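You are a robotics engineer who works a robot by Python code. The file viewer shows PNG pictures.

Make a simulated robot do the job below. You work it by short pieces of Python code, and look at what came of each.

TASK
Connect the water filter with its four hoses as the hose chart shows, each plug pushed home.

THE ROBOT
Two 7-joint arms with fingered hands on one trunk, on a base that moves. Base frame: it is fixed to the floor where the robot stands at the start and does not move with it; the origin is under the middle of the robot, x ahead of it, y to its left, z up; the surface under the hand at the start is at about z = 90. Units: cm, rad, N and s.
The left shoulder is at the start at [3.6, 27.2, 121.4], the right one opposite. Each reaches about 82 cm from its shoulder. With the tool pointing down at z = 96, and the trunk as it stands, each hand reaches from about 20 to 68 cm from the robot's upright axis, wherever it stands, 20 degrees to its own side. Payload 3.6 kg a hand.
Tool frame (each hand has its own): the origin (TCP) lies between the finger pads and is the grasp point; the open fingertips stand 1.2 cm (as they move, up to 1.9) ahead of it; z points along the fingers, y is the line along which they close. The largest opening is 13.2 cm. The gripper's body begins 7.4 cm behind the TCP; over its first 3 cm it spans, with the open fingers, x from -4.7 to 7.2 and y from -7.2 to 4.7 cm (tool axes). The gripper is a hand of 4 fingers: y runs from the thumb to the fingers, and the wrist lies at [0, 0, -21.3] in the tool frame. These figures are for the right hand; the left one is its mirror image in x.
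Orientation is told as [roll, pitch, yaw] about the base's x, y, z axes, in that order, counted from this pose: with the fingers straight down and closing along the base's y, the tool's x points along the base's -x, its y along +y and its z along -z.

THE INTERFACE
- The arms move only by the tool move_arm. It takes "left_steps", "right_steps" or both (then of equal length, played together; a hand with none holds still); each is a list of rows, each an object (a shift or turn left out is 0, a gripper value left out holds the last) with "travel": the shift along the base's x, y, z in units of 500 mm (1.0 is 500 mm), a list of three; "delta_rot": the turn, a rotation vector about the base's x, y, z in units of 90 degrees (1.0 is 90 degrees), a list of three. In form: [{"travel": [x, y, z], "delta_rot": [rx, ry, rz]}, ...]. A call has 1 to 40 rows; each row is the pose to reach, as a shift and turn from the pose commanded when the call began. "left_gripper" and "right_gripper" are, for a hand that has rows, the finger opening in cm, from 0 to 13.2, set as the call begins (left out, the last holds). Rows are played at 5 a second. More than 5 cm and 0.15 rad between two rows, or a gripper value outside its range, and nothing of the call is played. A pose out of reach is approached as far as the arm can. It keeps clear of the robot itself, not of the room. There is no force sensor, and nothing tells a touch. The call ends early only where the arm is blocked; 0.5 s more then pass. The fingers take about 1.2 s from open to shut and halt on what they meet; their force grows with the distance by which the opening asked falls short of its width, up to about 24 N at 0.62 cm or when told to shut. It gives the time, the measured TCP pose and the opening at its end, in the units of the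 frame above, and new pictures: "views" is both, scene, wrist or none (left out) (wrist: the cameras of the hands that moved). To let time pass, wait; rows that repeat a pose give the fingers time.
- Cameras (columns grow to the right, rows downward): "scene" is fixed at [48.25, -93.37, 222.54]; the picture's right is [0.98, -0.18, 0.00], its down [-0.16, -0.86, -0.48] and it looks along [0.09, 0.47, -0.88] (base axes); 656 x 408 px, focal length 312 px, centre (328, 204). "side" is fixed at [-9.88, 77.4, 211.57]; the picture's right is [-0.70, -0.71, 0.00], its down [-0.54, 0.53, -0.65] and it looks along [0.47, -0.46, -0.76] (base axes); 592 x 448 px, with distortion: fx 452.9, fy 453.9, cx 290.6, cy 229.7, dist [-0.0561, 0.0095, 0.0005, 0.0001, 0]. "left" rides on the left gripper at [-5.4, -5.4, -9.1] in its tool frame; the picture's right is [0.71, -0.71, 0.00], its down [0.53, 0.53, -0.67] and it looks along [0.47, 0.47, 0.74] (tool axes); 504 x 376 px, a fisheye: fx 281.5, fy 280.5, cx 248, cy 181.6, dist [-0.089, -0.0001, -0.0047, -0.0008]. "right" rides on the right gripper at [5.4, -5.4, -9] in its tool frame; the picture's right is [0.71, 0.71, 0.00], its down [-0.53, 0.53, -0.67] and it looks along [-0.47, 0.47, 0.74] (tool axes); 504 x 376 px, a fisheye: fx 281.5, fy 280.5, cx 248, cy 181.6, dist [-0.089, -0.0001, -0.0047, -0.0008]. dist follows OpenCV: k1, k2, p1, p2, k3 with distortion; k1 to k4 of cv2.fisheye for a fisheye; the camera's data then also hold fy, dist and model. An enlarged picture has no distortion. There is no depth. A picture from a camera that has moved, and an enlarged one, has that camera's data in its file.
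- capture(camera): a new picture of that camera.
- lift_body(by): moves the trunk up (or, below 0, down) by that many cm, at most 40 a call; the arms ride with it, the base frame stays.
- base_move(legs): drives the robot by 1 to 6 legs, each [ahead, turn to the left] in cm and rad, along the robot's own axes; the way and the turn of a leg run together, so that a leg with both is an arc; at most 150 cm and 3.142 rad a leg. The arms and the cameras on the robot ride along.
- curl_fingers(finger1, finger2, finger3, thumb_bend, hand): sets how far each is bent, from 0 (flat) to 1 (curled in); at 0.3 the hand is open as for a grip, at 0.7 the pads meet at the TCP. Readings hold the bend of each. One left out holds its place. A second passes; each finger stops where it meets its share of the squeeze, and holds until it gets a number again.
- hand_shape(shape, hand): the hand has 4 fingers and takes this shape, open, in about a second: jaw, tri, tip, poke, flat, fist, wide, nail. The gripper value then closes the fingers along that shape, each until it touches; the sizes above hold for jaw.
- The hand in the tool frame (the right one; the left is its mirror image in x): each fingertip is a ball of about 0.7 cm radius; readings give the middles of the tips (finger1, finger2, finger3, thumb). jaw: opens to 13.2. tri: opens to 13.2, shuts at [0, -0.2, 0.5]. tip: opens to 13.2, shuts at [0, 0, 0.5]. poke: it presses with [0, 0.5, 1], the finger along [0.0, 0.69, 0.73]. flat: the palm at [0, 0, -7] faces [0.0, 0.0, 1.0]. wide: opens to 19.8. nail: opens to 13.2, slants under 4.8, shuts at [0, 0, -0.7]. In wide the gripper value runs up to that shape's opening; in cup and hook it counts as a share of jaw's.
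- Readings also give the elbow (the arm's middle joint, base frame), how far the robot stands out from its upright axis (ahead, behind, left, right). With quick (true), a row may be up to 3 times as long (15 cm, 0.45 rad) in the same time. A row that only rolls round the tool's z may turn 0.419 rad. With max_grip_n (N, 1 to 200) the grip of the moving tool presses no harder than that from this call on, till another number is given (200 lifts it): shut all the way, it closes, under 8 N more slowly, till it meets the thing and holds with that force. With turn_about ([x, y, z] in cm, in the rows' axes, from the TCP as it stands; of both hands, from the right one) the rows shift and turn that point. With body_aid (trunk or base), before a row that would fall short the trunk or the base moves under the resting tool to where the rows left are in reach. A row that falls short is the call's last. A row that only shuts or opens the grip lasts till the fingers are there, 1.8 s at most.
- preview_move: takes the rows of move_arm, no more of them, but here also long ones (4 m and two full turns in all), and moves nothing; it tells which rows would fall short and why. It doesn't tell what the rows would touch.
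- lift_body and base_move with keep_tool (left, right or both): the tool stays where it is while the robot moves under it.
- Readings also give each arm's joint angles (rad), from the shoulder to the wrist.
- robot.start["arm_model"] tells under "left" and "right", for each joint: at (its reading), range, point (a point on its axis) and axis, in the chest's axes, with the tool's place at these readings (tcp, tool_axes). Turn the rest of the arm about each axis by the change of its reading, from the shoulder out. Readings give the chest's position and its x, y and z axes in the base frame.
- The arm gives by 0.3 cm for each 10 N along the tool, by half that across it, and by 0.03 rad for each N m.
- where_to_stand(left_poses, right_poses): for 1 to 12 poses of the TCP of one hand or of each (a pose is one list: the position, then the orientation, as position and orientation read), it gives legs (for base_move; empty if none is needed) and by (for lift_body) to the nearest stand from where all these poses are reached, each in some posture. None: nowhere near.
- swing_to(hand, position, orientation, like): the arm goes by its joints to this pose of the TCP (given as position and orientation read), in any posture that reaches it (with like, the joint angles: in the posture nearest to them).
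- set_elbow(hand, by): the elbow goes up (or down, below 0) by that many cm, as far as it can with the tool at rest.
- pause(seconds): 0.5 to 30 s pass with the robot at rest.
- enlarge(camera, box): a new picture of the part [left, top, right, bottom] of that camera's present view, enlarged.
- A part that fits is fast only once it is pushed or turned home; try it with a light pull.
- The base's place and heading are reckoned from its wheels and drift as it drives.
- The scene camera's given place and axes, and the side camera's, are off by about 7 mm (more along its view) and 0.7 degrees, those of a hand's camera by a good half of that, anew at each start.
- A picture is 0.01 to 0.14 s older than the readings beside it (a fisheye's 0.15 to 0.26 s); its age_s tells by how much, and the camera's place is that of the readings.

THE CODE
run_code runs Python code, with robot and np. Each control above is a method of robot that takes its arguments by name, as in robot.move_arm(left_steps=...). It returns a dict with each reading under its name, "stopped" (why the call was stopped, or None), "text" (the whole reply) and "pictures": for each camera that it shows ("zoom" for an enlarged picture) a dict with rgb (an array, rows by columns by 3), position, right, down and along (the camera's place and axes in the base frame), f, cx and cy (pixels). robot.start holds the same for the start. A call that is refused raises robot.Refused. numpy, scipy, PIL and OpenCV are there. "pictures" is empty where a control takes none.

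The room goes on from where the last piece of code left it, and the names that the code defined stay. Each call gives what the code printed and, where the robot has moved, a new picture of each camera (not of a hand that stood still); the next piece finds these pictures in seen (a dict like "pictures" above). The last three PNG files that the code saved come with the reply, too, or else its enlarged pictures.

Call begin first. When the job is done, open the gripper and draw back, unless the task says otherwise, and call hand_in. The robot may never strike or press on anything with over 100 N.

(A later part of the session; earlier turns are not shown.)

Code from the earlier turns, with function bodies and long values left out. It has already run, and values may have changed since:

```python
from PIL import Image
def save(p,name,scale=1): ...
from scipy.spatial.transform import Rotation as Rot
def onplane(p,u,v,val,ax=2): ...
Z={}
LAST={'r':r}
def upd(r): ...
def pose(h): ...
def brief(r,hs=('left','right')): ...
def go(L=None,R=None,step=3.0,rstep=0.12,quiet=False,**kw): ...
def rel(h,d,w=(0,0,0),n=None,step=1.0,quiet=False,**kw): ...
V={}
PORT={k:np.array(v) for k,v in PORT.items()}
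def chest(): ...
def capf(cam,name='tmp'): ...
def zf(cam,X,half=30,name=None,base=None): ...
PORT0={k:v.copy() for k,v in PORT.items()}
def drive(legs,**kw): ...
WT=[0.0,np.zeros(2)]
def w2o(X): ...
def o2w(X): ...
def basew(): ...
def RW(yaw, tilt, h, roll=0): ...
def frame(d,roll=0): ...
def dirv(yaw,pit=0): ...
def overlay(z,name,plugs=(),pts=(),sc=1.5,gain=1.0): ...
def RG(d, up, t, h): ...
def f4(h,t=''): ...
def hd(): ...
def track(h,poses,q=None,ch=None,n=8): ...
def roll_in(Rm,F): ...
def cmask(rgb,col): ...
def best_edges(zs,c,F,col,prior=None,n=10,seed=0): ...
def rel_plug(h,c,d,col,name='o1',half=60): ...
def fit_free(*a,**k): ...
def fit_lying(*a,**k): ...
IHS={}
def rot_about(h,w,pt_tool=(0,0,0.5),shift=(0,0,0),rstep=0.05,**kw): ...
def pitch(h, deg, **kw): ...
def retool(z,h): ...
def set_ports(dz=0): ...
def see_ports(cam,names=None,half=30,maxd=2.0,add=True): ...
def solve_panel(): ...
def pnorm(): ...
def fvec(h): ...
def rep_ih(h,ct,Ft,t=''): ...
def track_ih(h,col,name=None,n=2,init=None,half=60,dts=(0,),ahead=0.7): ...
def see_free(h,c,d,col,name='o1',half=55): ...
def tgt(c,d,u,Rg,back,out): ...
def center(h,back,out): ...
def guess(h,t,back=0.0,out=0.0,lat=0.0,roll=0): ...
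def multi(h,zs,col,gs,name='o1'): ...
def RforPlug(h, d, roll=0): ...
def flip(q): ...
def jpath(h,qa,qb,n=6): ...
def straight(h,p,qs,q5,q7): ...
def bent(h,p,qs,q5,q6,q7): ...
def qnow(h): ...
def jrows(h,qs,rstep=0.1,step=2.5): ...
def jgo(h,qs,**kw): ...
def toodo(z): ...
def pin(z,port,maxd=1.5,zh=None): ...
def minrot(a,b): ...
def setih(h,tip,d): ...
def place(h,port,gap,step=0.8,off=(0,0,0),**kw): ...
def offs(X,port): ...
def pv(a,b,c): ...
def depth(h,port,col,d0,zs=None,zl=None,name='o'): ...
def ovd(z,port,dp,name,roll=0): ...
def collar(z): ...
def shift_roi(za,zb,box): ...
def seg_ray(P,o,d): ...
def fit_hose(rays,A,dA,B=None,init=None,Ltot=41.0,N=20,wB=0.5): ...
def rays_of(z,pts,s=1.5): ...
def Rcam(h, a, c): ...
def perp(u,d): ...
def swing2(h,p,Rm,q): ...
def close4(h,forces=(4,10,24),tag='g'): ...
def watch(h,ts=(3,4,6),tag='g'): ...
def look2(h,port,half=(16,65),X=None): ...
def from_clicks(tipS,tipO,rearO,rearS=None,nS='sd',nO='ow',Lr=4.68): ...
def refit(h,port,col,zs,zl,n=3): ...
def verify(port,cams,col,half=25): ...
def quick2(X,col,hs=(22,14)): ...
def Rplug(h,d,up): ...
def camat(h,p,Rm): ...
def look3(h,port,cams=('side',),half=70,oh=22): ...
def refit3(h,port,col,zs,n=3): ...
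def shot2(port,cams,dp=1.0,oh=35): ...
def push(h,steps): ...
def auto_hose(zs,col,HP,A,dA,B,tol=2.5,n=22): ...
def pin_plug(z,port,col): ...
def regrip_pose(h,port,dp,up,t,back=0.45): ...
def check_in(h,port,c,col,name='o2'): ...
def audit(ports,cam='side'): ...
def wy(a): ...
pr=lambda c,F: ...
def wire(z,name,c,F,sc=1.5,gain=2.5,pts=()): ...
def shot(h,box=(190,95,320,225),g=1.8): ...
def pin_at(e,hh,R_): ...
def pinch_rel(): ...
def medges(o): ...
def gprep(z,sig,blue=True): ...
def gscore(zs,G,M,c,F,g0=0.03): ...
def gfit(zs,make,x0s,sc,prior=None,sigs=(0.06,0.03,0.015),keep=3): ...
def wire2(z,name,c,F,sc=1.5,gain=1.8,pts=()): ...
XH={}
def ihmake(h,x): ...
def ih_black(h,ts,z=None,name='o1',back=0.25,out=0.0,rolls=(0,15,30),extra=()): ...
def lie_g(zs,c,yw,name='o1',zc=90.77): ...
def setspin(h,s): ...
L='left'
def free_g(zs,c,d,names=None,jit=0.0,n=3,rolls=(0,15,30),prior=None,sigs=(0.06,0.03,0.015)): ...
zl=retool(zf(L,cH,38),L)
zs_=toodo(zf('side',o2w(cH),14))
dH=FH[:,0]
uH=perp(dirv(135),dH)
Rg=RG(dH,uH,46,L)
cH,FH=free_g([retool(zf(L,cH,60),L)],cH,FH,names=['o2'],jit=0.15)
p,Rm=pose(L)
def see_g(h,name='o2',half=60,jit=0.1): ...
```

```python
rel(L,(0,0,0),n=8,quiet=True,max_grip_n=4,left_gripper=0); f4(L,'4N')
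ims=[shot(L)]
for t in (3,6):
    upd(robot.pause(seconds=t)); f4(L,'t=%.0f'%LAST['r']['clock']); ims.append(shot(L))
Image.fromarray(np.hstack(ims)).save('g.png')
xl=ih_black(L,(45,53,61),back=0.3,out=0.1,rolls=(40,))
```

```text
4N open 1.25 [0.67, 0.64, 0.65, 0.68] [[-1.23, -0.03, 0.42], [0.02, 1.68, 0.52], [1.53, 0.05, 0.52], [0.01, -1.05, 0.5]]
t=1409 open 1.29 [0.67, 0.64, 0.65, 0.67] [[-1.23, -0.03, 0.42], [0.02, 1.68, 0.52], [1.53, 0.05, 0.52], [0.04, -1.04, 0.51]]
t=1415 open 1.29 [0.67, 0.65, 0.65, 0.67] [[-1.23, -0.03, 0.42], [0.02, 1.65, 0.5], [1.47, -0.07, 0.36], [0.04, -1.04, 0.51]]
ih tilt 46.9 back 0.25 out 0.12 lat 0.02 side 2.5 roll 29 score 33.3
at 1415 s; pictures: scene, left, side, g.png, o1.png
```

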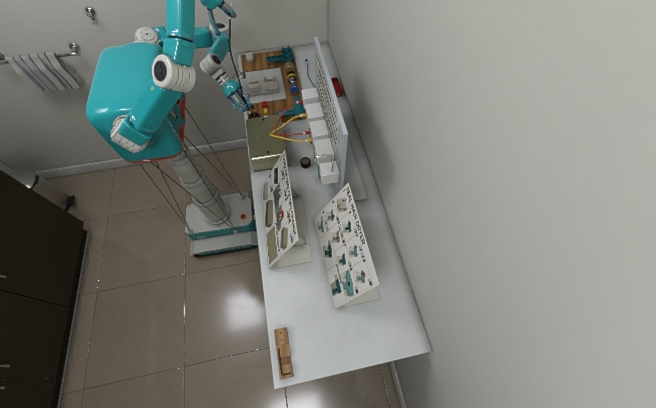

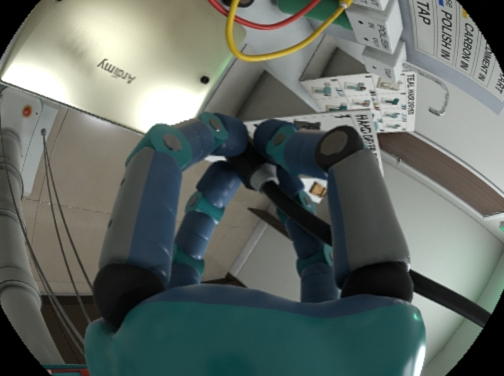

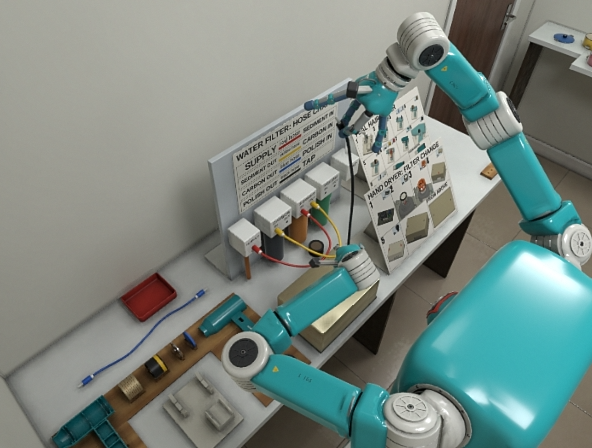

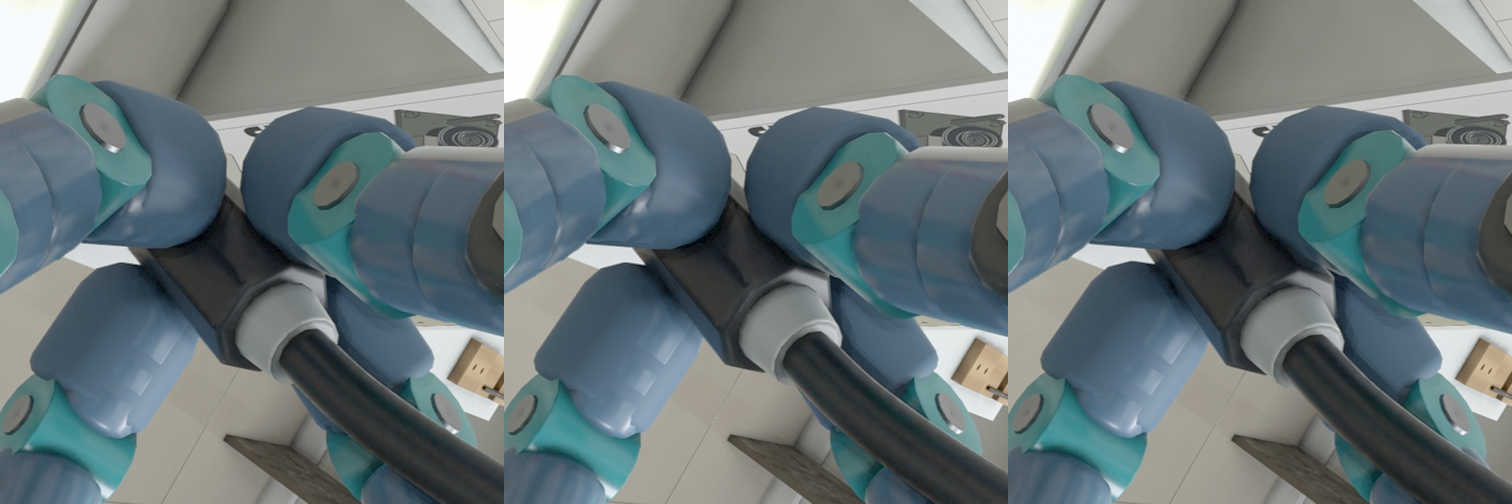

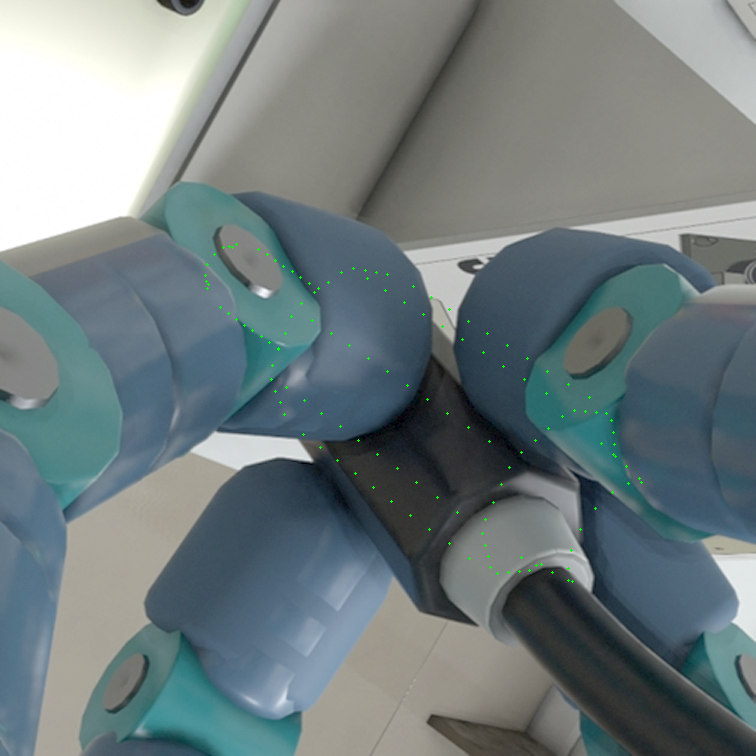

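```python
def ih_x(h,ts=(62,72),sides=(-12,0,12),z=None,extra=(),name='o1',back=0.2,x0=None):
    p,Rm=pose(h); z=z or retool(zf(h,p+0.3*Rm[:,2],65),h); Z['ih_'+h]=z
    tp=np.array(LAST['r'][h+'_fingertips']); f=fvec(h); s=np.cross([0,0,1.],f); m=np.array([(tp[0,0]+tp[2,0])/2,(tp[1,1]+tp[3,1])/2,0]); lat0=m@s; out0=-m@f
    def make(x): ct,Ft=ihmake(h,x); return p+Rm@ct,Rm@Ft
    X0=[(t,back,out0,lat0,sd,r) for t in ts for sd in sides for r in (10,33)] if x0 is None else [np.r_[x0[:5],x0[5]+r] for r in (0,15,30)]
    x,sc=gfit([z]+list(extra),make,X0,(3,.1,.08,.08,3,6),prior=lambda x:((x[3]-lat0)/0.1)**2+((x[2]-out0)/0.15)**2,keep=4)
    print(h,'ih tilt %.1f back %.2f out %.2f lat %.2f side %.1f roll %.0f'%tuple(x),'score %.1f'%sc,'(lat0 %.2f out0 %.2f)'%(lat0,out0)); XH[h]=x; IHS[h]=ihmake(h,x)
    if name: wire2(z,name,*make(x))
    for i,e in enumerate(extra): wire2(e,'o%d'%(i+2),*make(x))
    return x
xl=ih_x(L,z=Z['ih_left'],back=0.0)
zf('scene',o2w(pose(L)[0]),16,'zs'); zf('right',pose(L)[0],25,'zr')
```

```text
left ih tilt 61.8 back 0.17 out -0.13 lat -0.34 side -1.0 roll 35 score 54.4 (lat0 -0.30 out0 -0.13)
at 1415 s; pictures: o1.png, zs.png, zr.png
```

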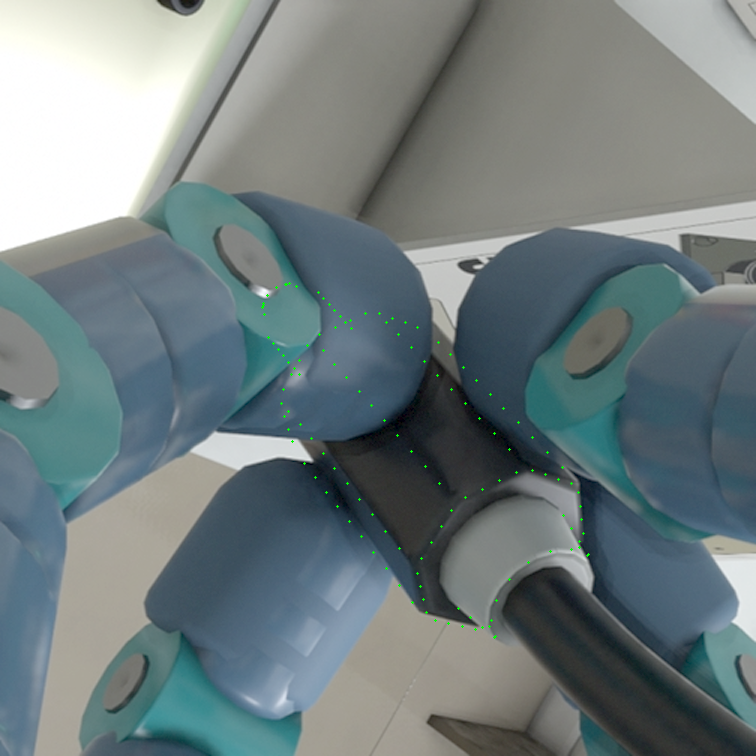

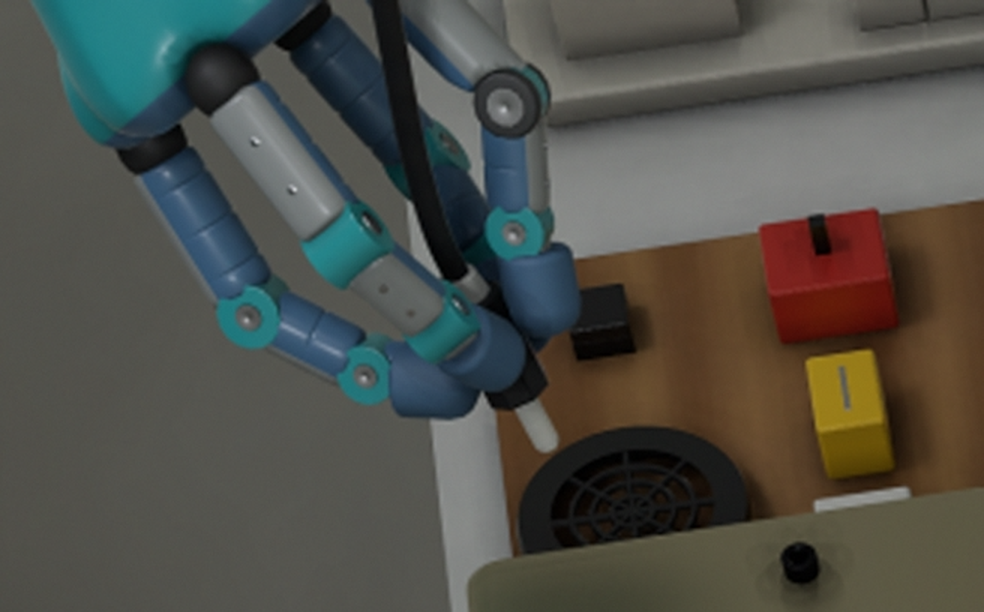

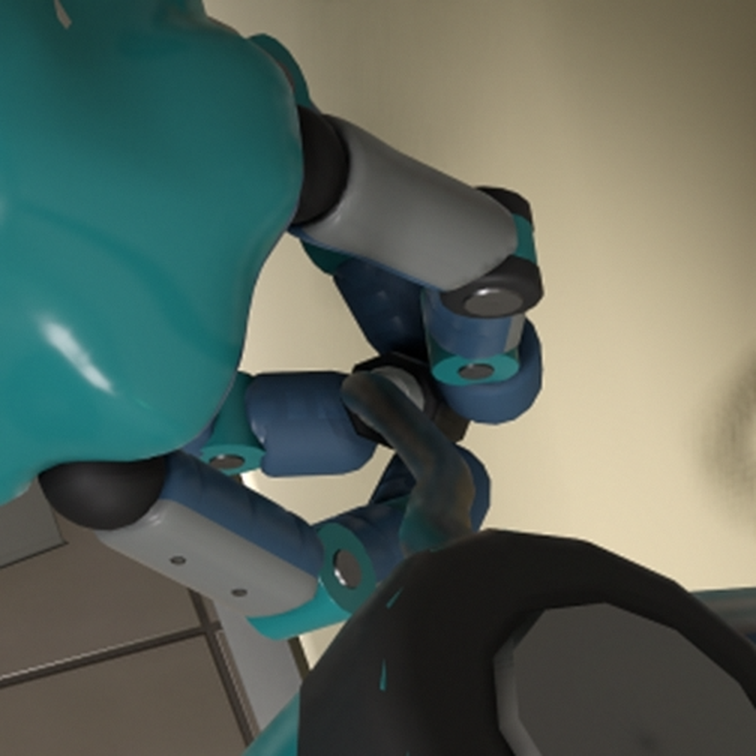

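```python
rel(L,(0,0,0),n=3,quiet=True,max_grip_n=8,left_gripper=0); f4(L,'8N')
R_='right'
PL1=[((27,19,126),RG(dirv(-20,-50),[-0.3,1,0],62,L)),((31,22,136),RG(dirv(0,-15),[0,1,0],62,L)),((36,17,146),RG(dirv(0,0),[0,1,0.9],62,L))]
PR1=[((29,8,153),RW(25,28,R_)),((33,-2,142),RW(5,15,R_)),((36,0,129),RW(0,5,R_))]
track(L,PL1); track(R_,PR1)
for a,b_ in zip(PL1,PR1): print(np.linalg.norm(np.array(a[0])-b_[0]))
```

```text
8N open 1.24 [0.68, 0.65, 0.66, 0.67] [[-1.14, -0.08, 0.46], [0.02, 1.65, 0.5], [1.42, 0.0, 0.34], [-0.02, -1.02, 0.56]]
left [ 27  19 126] [ 1.44  0.84 -1.23  2.19  0.75 -0.93 -1.97] err 0.0 margin 0.29 elbow [ 14.  62. 137.] wrist [ 15.  33. 137.]
left [ 31  22 136] [ 1.7   0.9  -1.38  2.25  0.4  -1.16 -2.15] err 0.0 margin 0.24 elbow [ 13.  61. 145.] wrist [ 13.  32. 141.]
left [ 36  17 146] [ 2.37  0.71 -1.82  1.8   0.94 -0.84 -2.85] err 0.0 margin 0.13 elbow [  7.  50. 160.] wrist [ 17.  24. 153.]
right [ 29   8 153] [ 2.21  0.93 -1.29  1.38 -1.19  1.61 -0.98] err 0.0 margin 0.22 elbow [  6. -18. 158.] wrist [ 20.   4. 172.]
right [ 33  -2 142] [ 2.13  1.03 -1.59  1.42 -1.15  1.56 -0.85] err 0.0 margin 0.39 elbow [  7. -21. 156.] wrist [ 28.  -2. 163.]
right [ 36   0 129] [ 1.95  0.86 -1.7   1.33 -1.12  1.44 -0.8 ] err 0.0 margin 0.44 elbow [ 12. -18. 151.] wrist [ 34.  -0. 150.]
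29.223278392404914
24.819347291981714
24.041630560342615
at 1416 s; pictures: scene, side
```

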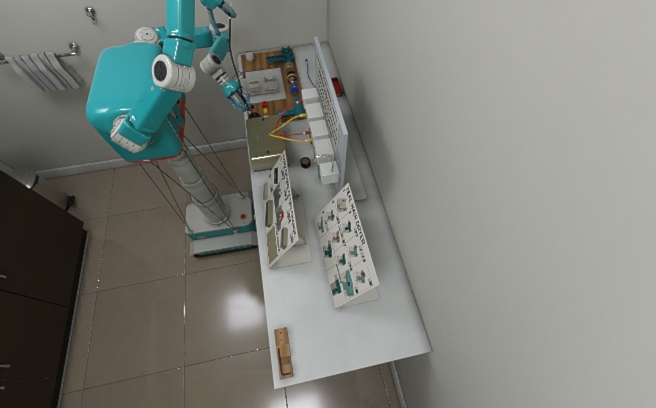

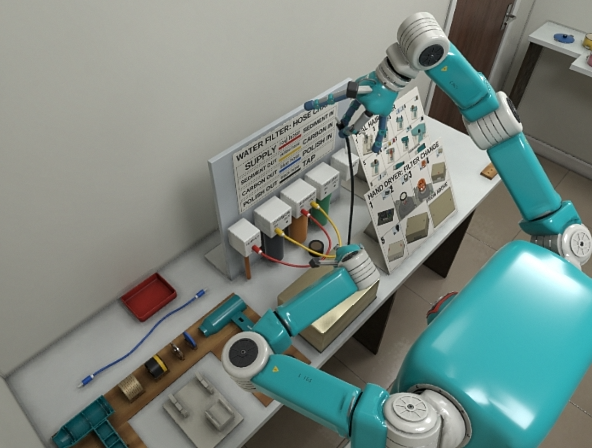

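```python
A=lambda t:(np.array(t[0],float),t[1])
for a,b_ in list(zip(PL1,PR1))[:2]:
    r=go(L=A(a),R=A(b_),step=1.5,rstep=0.07)
    if r['stopped']: break
f4(L); f4(R_)
x=ih_black(R_,(-25,-15),back=0.33)
m=(pose(L)[0]+pose(R_)[0])/2
zf('side',o2w(m-[5,0,3]),100,'zs'); zf('scene',o2w(m-[5,0,3]),70,'zc')
```

```text
left [ 26.87  19.05 125.94] [-58.2, 3.2, 43.3] open 1.29 q [1.38, 0.82, -1.16, 2.2, 0.76, -0.98, -2.02] elb [15.0, 61.0, 136.0]
right [ 28.95   8.06 152.92] [-0.1, 28.0, -155.0] open 1.22 q [2.04, 0.85, -0.97, 1.38, -1.39, 1.79, -0.92] elb [10.0, -17.0, 155.0]
left [ 30.92  21.97 136.25] [-73.1, -36.7, 51.1] open 1.25 q [1.61, 0.87, -1.25, 2.25, 0.43, -1.21, -2.26] elb [14.0, 61.0, 142.0]
right [ 33.02  -1.99 142.05] [0.4, 15.2, -175.0] open 1.22 q [1.88, 0.99, -1.15, 1.41, -1.38, 1.8, -0.78] elb [10.0, -22.0, 150.0]
 open 1.25 [0.68, 0.65, 0.66, 0.67] [[-1.14, -0.08, 0.46], [-0.03, 1.52, 0.33], [1.42, 0.0, 0.34], [-0.02, -1.02, 0.56]]
 open 1.22 [0.18, 0.66, 0.26, 0.67] [[8.28, 0.0, 0.19], [-0.04, 1.31, 0.56], [-7.7, -0.04, 0.4], [0.0, -0.96, 0.37]]
ih tilt -28.5 back 0.30 out 0.03 lat 0.23 side 1.1 roll 38 score 84.1
at 1423 s; pictures: scene, right, left, side, o1.png, zs.png, zc.png
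```

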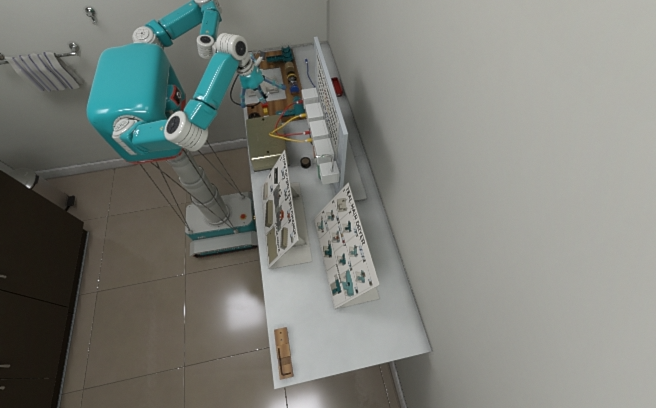

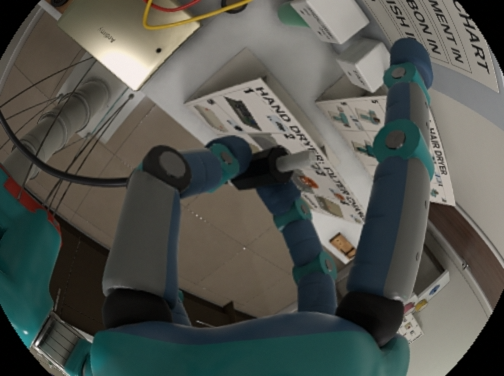

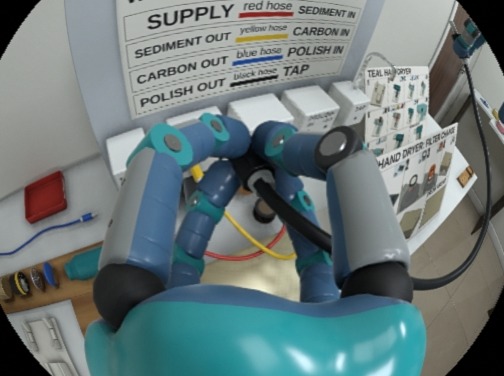

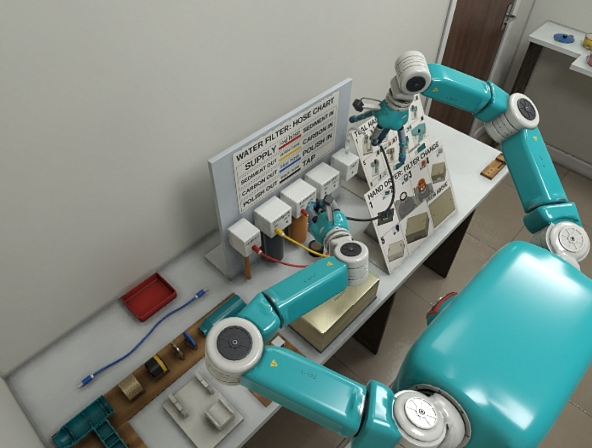

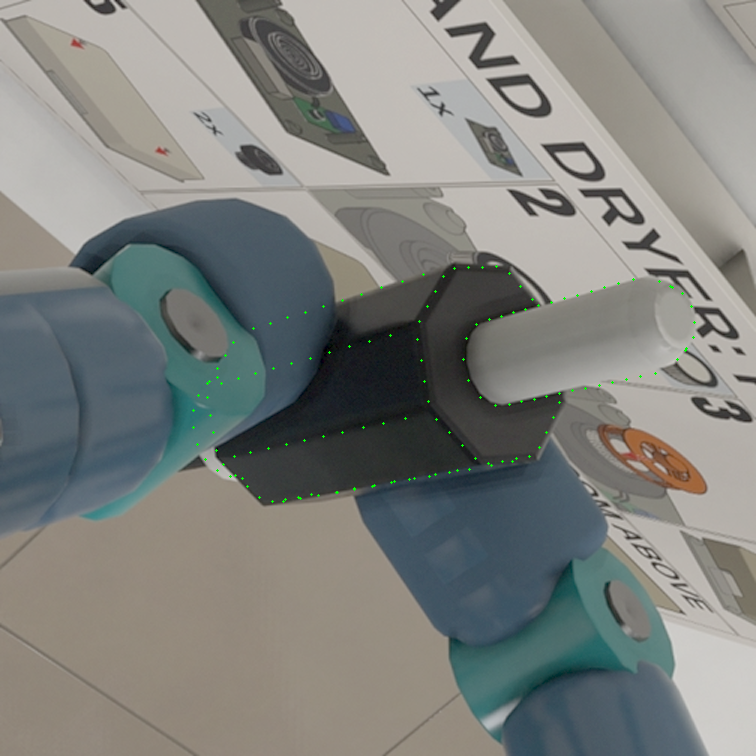

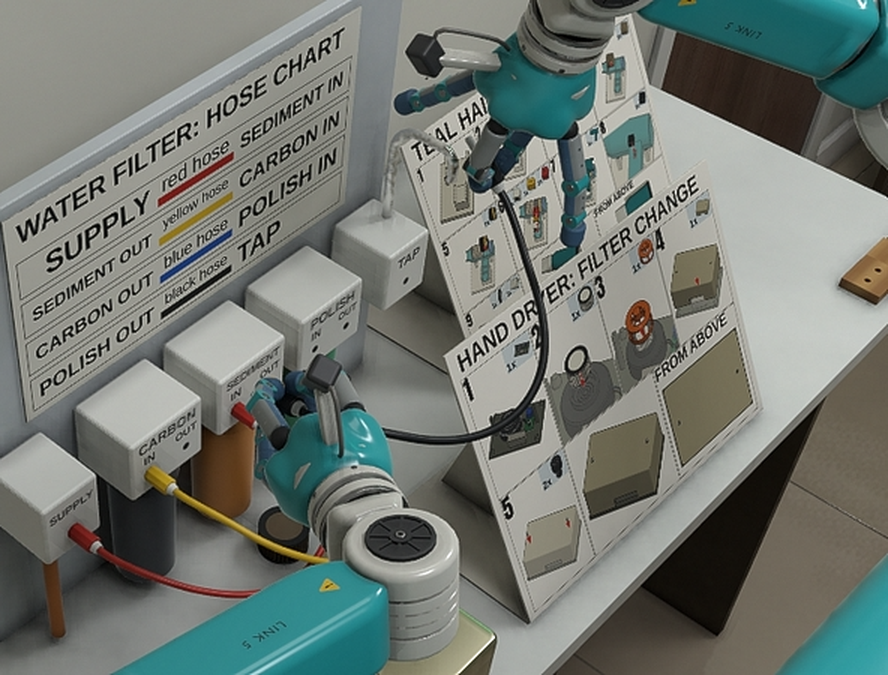

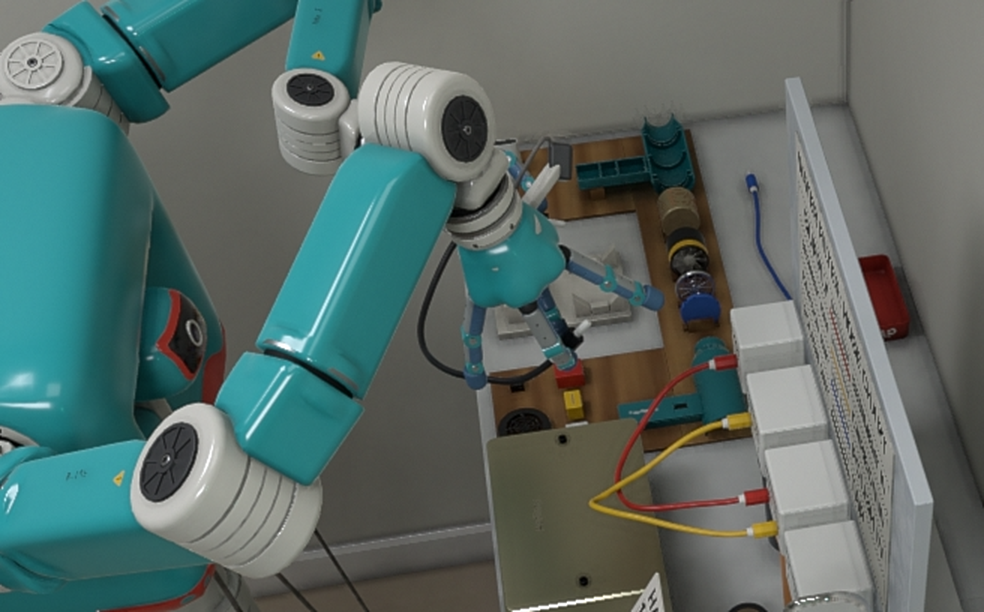

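```python
drive([(0,np.radians(48)),(-19,0),(0,np.radians(-47.3))]); print(basew())
f4(L); f4(R_)
```

```text
base [-30.97, 6.84, -0.008] None out [60.1, 25.3, 46.7, 48.5]
[-22.71   6.24  -0.45]
 open 1.29 [0.68, 0.65, 0.66, 0.67] [[-1.11, -0.01, 0.38], [-0.03, 1.52, 0.33], [1.42, 0.0, 0.34], [-0.02, -1.02, 0.56]]
 open 1.24 [0.2, 0.67, 0.28, 0.67] [[8.09, -0.02, 0.22], [-0.04, 1.31, 0.56], [-7.49, 0.0, 0.36], [0.0, -0.96, 0.37]]
at 1429 s; pictures: scene, right, left, side
```

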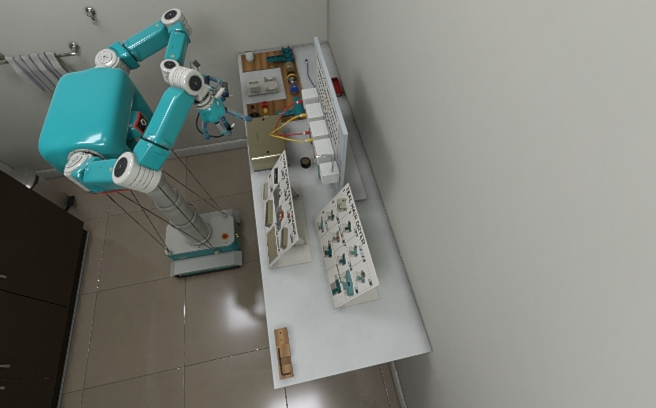

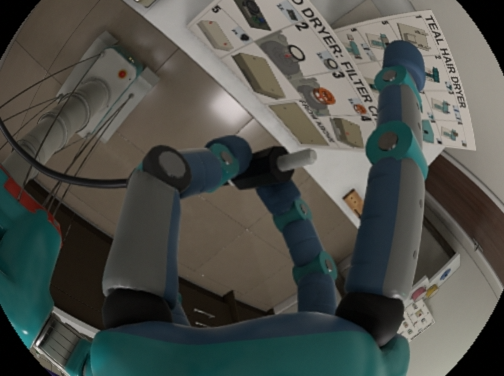

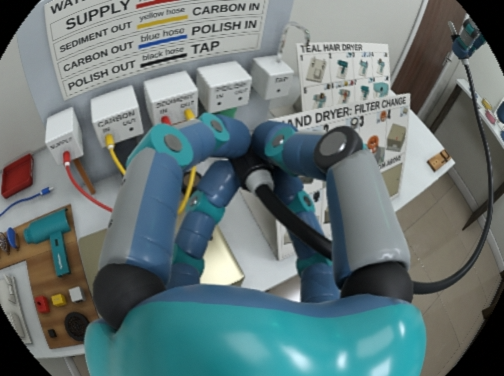

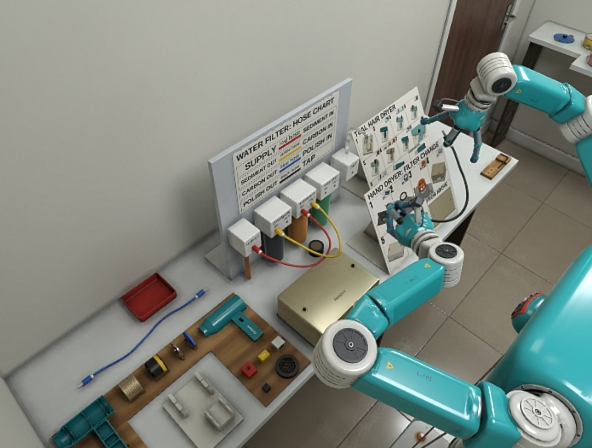

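```python
drive([(15.5,0)])
r=upd(robot.lift_body(by=-8,keep_tool='both')); brief(r,[L,R_]); print(chest()[0])
sl=retool(capf('left','l'),L); save(sl,'left.png',2); set_ports()
overlay(sl,'o1',pts=list(PORT.values()),sc=2)
```

```text
base [-15.74, 6.94, -0.001] None out [60.0, 25.5, 46.7, 48.5]
left [ 33.14   8.62 136.04] [-73.3, -36.8, 51.3] open 1.26 q [1.76, 0.92, -1.16, 2.17, 0.68, -1.18, -2.36] elb [15.0, 47.0, 139.0]
right [ 35.49 -15.25 142.02] [0.1, 15.1, -174.8] open 1.24 q [2.04, 0.89, -1.14, 1.12, -1.38, 1.94, -0.92] elb [12.0, -31.0, 146.0]
[-15.6    6.63 126.02]
at 1433 s; pictures: scene, right, left, side, left.png, o1.png
```

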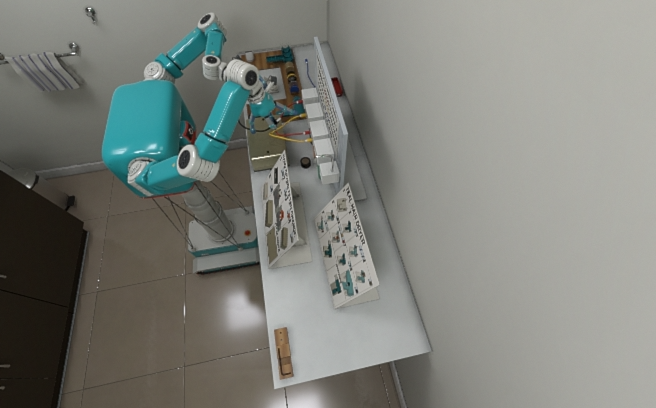

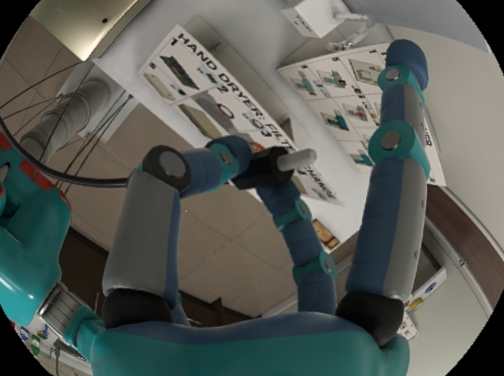

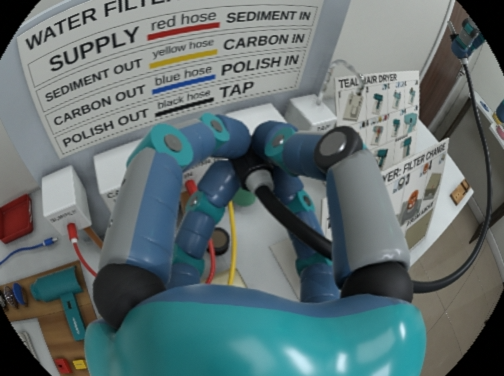

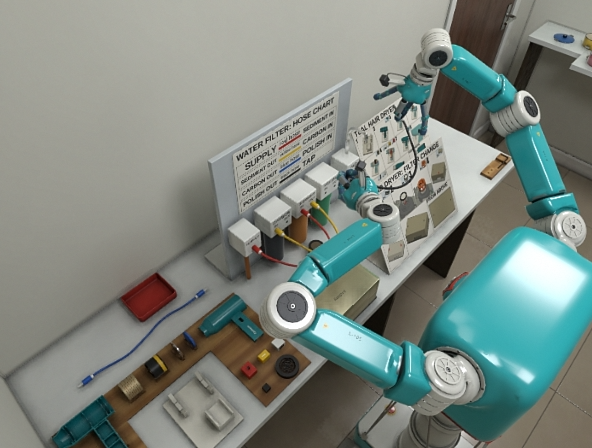

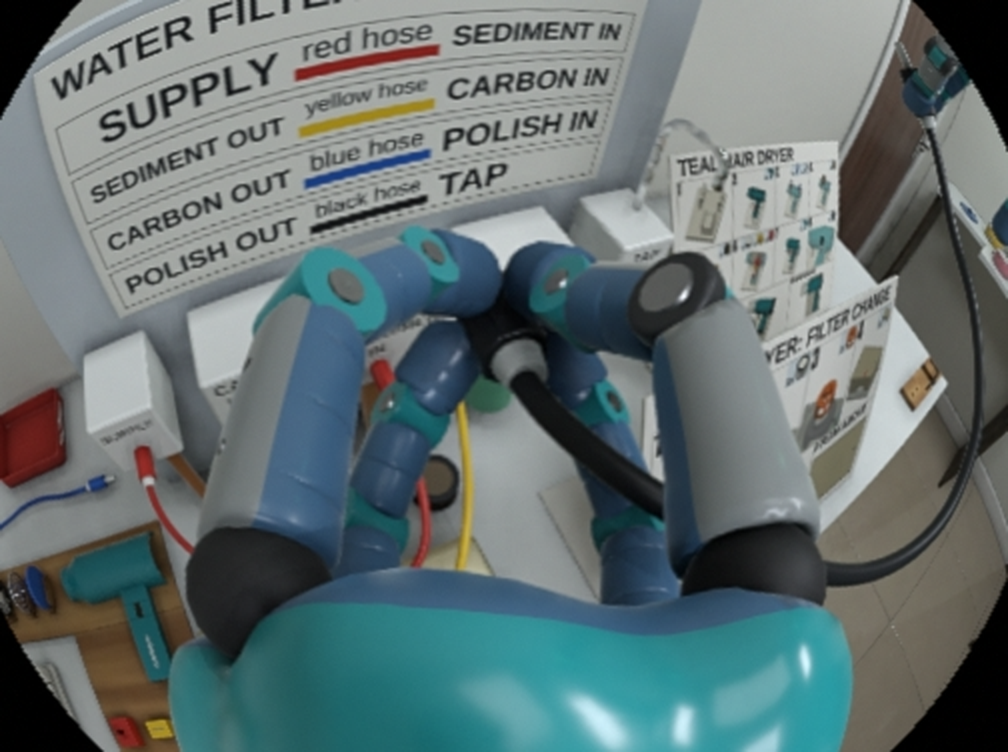

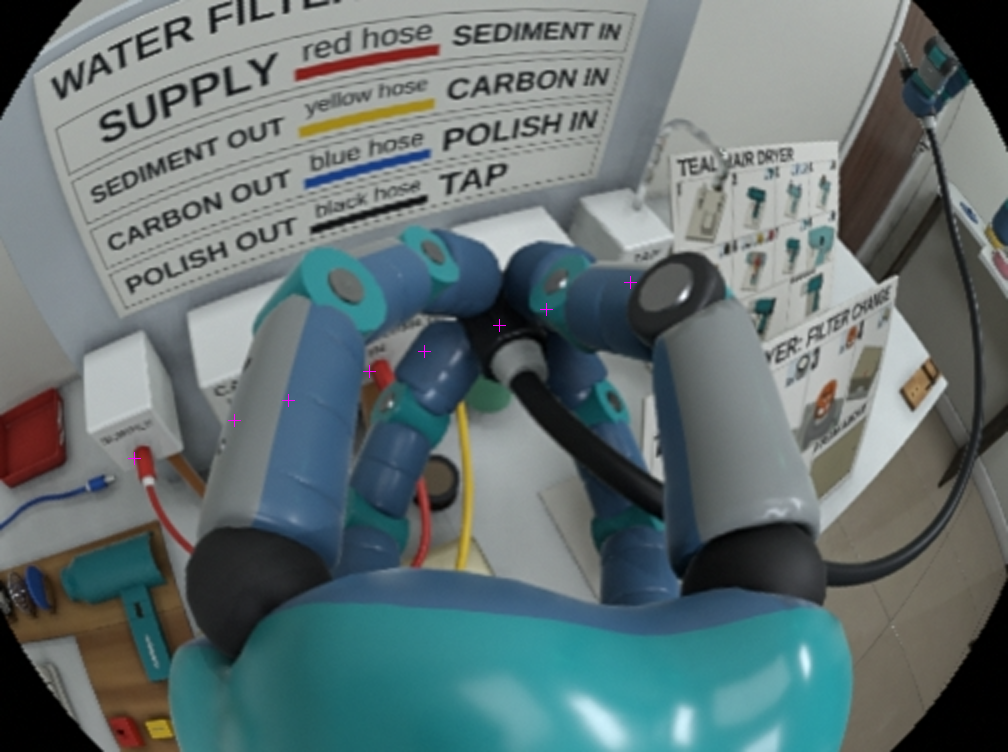

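```python
sl=retool(V['l'],L)
Po=[onplane(sl,143/2,452/2,109.96),onplane(sl,378/2,364/2,109.96)]; Pw=[PORT0['SU'],PORT0['SI']]
d_=np.mean(Po,0)-w2o(np.mean(Pw,0)); print(d_); WT[1]=WT[1]+d_[:2]; set_ports(); print(basew())
PL2=[((35,14,141),RG(dirv(0,0),[0,1,0.2],62,L)),((35,17,150),RG(dirv(0,10),[0,1,0.4],62,L))]
PR2=[((36,-7,133),RW(0,10,R_)),((36,2,126),RW(0,0,R_))]
track(L,PL2); track(R_,PR2)
for a,b_ in zip(PL2,PR2):
    r=go(L=A(a),R=A(b_),step=1.5,rstep=0.07)
    if r['stopped']: break
x=ih_black(R_,(-25,-15),back=0.33)
m=(pose(L)[0]+pose(R_)[0])/2
zf('side',o2w(m-[5,0,3]),100,'zs'); zf('scene',o2w(m-[5,0,3]),70,'zc')
```

```text
[ 0.36 -0.9   0.  ]
[-7.85  7.24 -0.05]
left [ 35  14 141] [ 1.95  1.15 -1.39  2.18  0.59 -0.94 -2.51] err 0.0 margin 0.31 elbow [  9.  52. 144.] wrist [ 16.  24. 143.]
left [ 35  17 150] [ 2.33  1.25 -1.67  2.07  0.73 -0.74 -2.72] err 0.0 margin 0.26 elbow [  3.  52. 150.] wrist [ 16.  26. 150.]
right [ 36  -7 133] [ 2.15  0.77 -1.6   1.21 -1.08  1.62 -0.71] err 0.0 margin 0.11 elbow [ 12. -27. 148.] wrist [ 32.  -7. 154.]
right [ 36   2 126] [ 2.1   0.45 -1.69  0.93 -0.92  1.62 -0.72] err 0.0 margin 0.37 elbow [ 15. -18. 144.] wrist [ 36.   2. 147.]
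left [ 35.01  14.   140.92] [-80.8, -54.5, 55.1] open 1.22 q [1.8, 1.12, -1.18, 2.18, 0.62, -1.01, -2.64] elb [11.0, 52.0, 140.0]
right [ 35.82  -6.96 132.91] [-0.1, 10.0, 179.8] open 1.18 q [2.01, 0.76, -1.32, 1.22, -1.26, 1.76, -0.64] elb [14.0, -28.0, 144.0]
left [ 35.05  16.93 150.06] [-87.3, -68.7, 61.5] open 1.18 q [1.99, 1.22, -1.23, 2.06, 0.8, -0.9, -2.97] elb [7.0, 53.0, 145.0]
right [ 36.23   1.85 126.07] [0.0, -0.1, -179.8] open 1.17 q [1.96, 0.44, -1.35, 0.92, -1.22, 1.78, -0.65] elb [17.0, -19.0, 141.0]
ih tilt -24.1 back 0.45 out -0.00 lat 0.17 side 2.1 roll 37 score 85.4
at 1439 s; pictures: scene, right, left, side, o1.png, zs.png, zc.png
```

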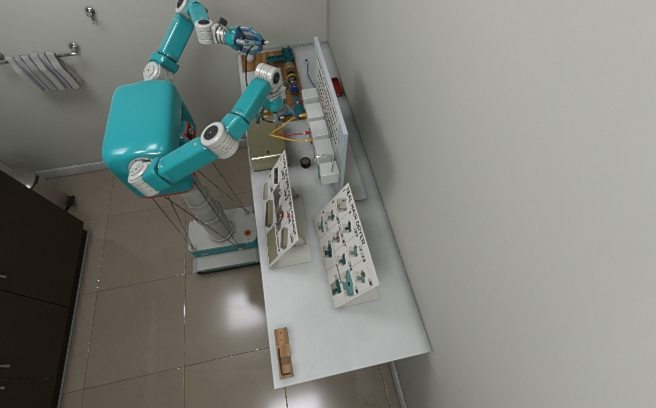

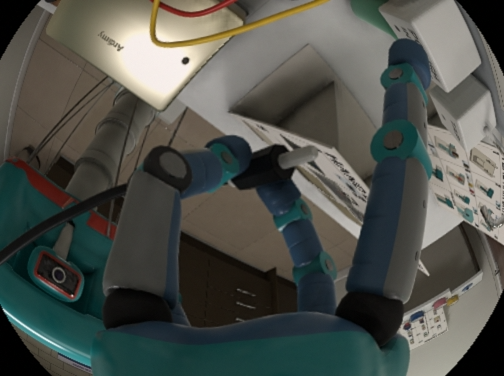

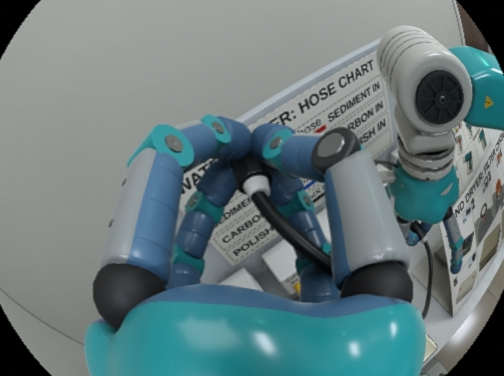

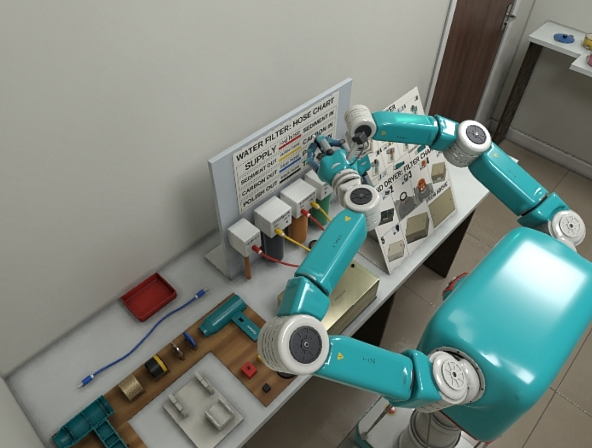

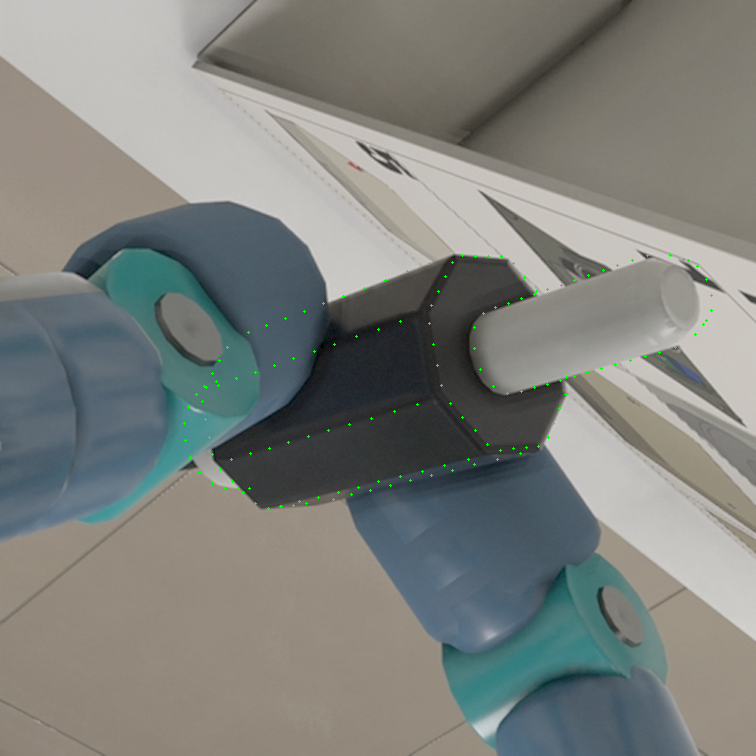

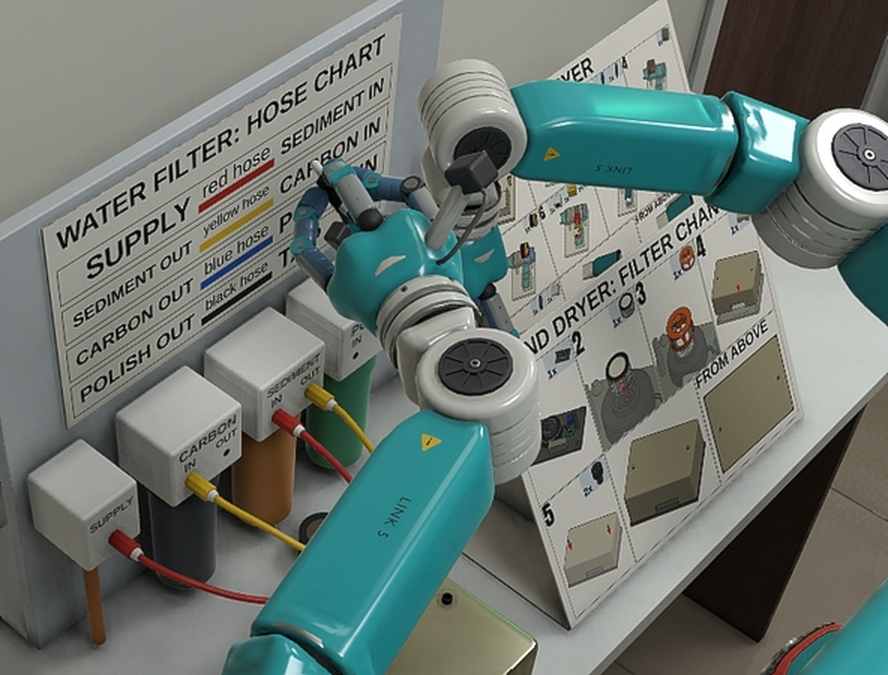

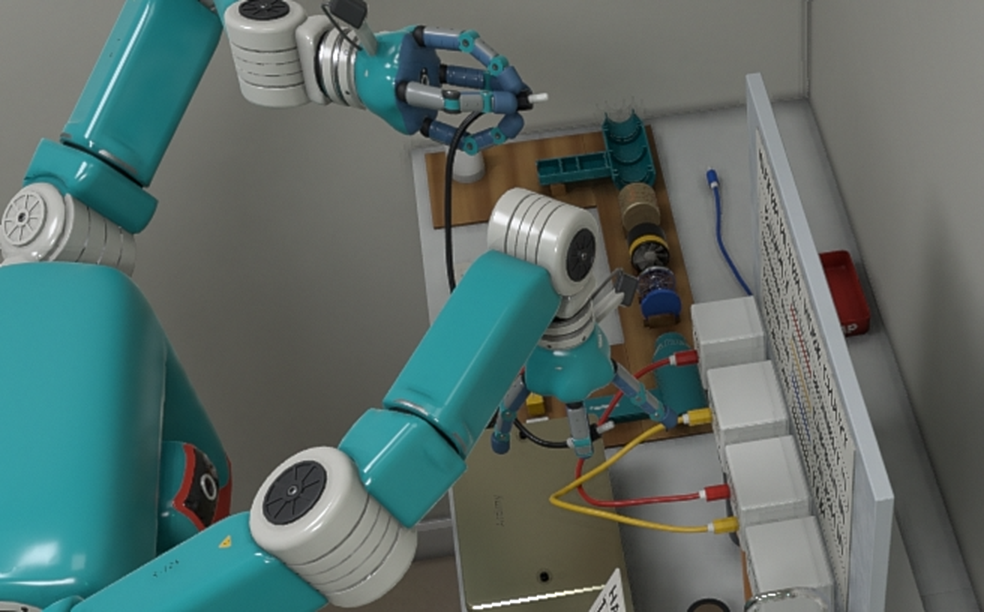

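```python
rel(R_,(0,0,0),n=3,quiet=True,max_grip_n=8,right_gripper=0); f4(R_)
x=ih_black(R_,(-27,-20),back=0.35)
for k in range(3):
    upd(robot.pause(seconds=4)); f4(R_); x=ih_black(R_,(x[0],x[0]+6,x[0]+12),back=0.35)
```

```text
open 1.13 [0.19, 0.66, 0.28, 0.67] [[8.28, -0.04, 0.13], [-0.03, 1.36, 0.48], [-7.49, 0.0, 0.36], [-0.04, -1.0, 0.55]]
ih tilt -23.3 back 0.39 out 0.08 lat 0.19 side 1.5 roll 37 score 92.0
 open 1.06 [0.19, 0.65, 0.28, 0.67] [[8.28, -0.04, 0.13], [0.03, 1.43, 0.58], [-7.49, 0.0, 0.36], [-0.04, -1.0, 0.55]]
ih tilt -20.9 back 0.38 out 0.09 lat 0.24 side 3.7 roll -7 score 86.5
 open 1.06 [0.19, 0.65, 0.28, 0.67] [[8.28, -0.04, 0.13], [0.03, 1.43, 0.58], [-7.49, 0.0, 0.36], [-0.04, -1.0, 0.55]]
ih tilt -22.7 back 0.37 out 0.08 lat 0.22 side 1.7 roll 39 score 93.5
 open 1.03 [0.19, 0.65, 0.28, 0.67] [[8.28, -0.04, 0.13], [0.03, 1.43, 0.58], [-7.49, 0.0, 0.36], [-0.04, -1.0, 0.55]]
ih tilt -19.1 back 0.34 out 0.13 lat 0.25 side 3.4 roll 38 score 84.1
at 1452 s; pictures: scene, side, o1.png
```

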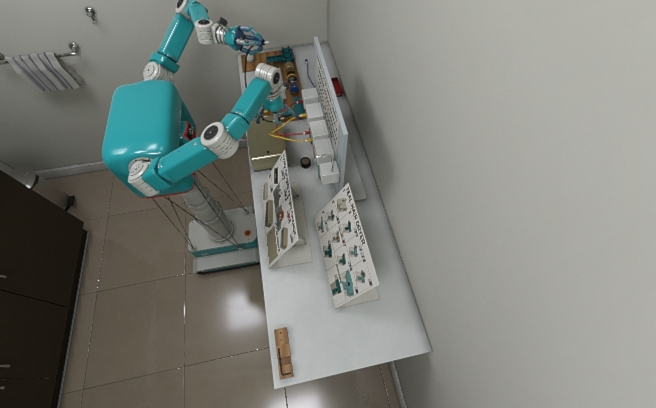

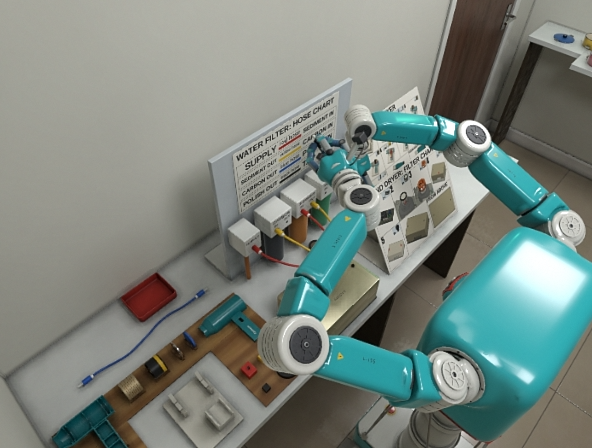

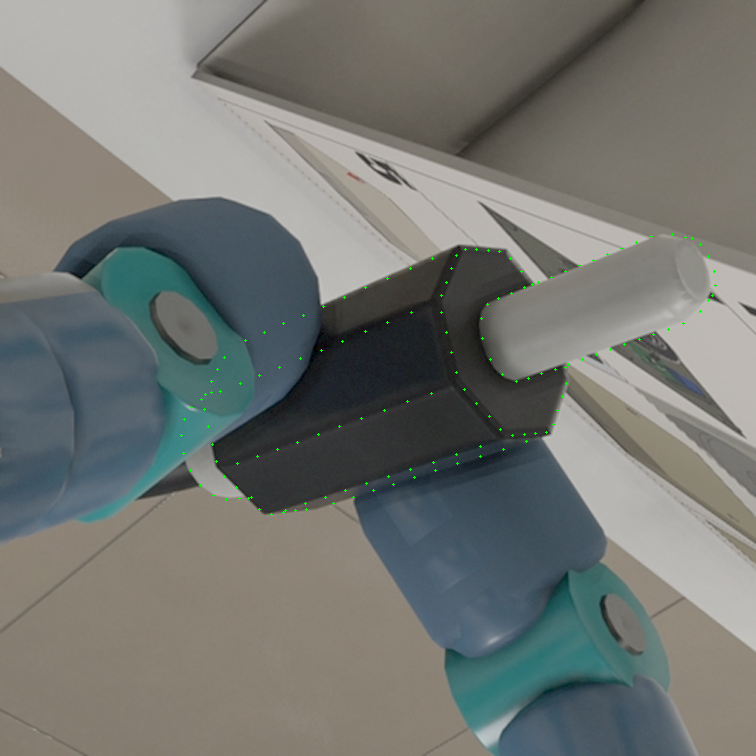

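```python
rel(R_,(0,0,-2),step=0.7,quiet=True,max_grip_n=3,right_gripper=0); f4(R_)
x=ih_black(R_,(-20,-12),back=0.35)
for k in range(4):
    upd(robot.pause(seconds=2.5)); f4(R_); x=ih_black(R_,(x[0],x[0]+6,x[0]+12),back=0.35)
    if x[0]>25 or abs(x[2])>0.25: break
f4(L)
```

```text
open 1.03 [0.16, 0.71, 0.22, 0.68] [[8.63, 0.0, -0.14], [0.06, 0.83, 0.28], [-8.01, 0.05, 0.08], [0.06, -0.71, 0.32]]
ih tilt -6.3 back 0.46 out 0.06 lat 0.06 side -0.8 roll 6 score 20.1
 open 0.0 [0.16, 0.7, 0.16, 0.7] [[8.63, 0.06, -0.16], [0.01, 0.59, 0.56], [-8.57, 0.06, -0.24], [0.03, -0.46, 0.51]]
ih tilt 9.5 back 0.36 out 0.16 lat 0.04 side -0.6 roll 3 score 28.7
 open 0.0 [0.16, 0.7, 0.16, 0.7] [[8.63, 0.06, -0.16], [0.01, 0.59, 0.56], [-8.57, 0.06, -0.24], [0.03, -0.46, 0.51]]
ih tilt 27.8 back 0.43 out -0.29 lat 0.08 side 0.8 roll -11 score 28.7
 open 1.16 [0.7, 0.64, 0.65, 0.68] [[-0.93, -0.06, 0.31], [-0.02, 1.57, 0.56], [1.51, 0.04, 0.48], [-0.03, -0.8, 0.33]]
at 1462 s; pictures: scene, right, side, o1.png
```

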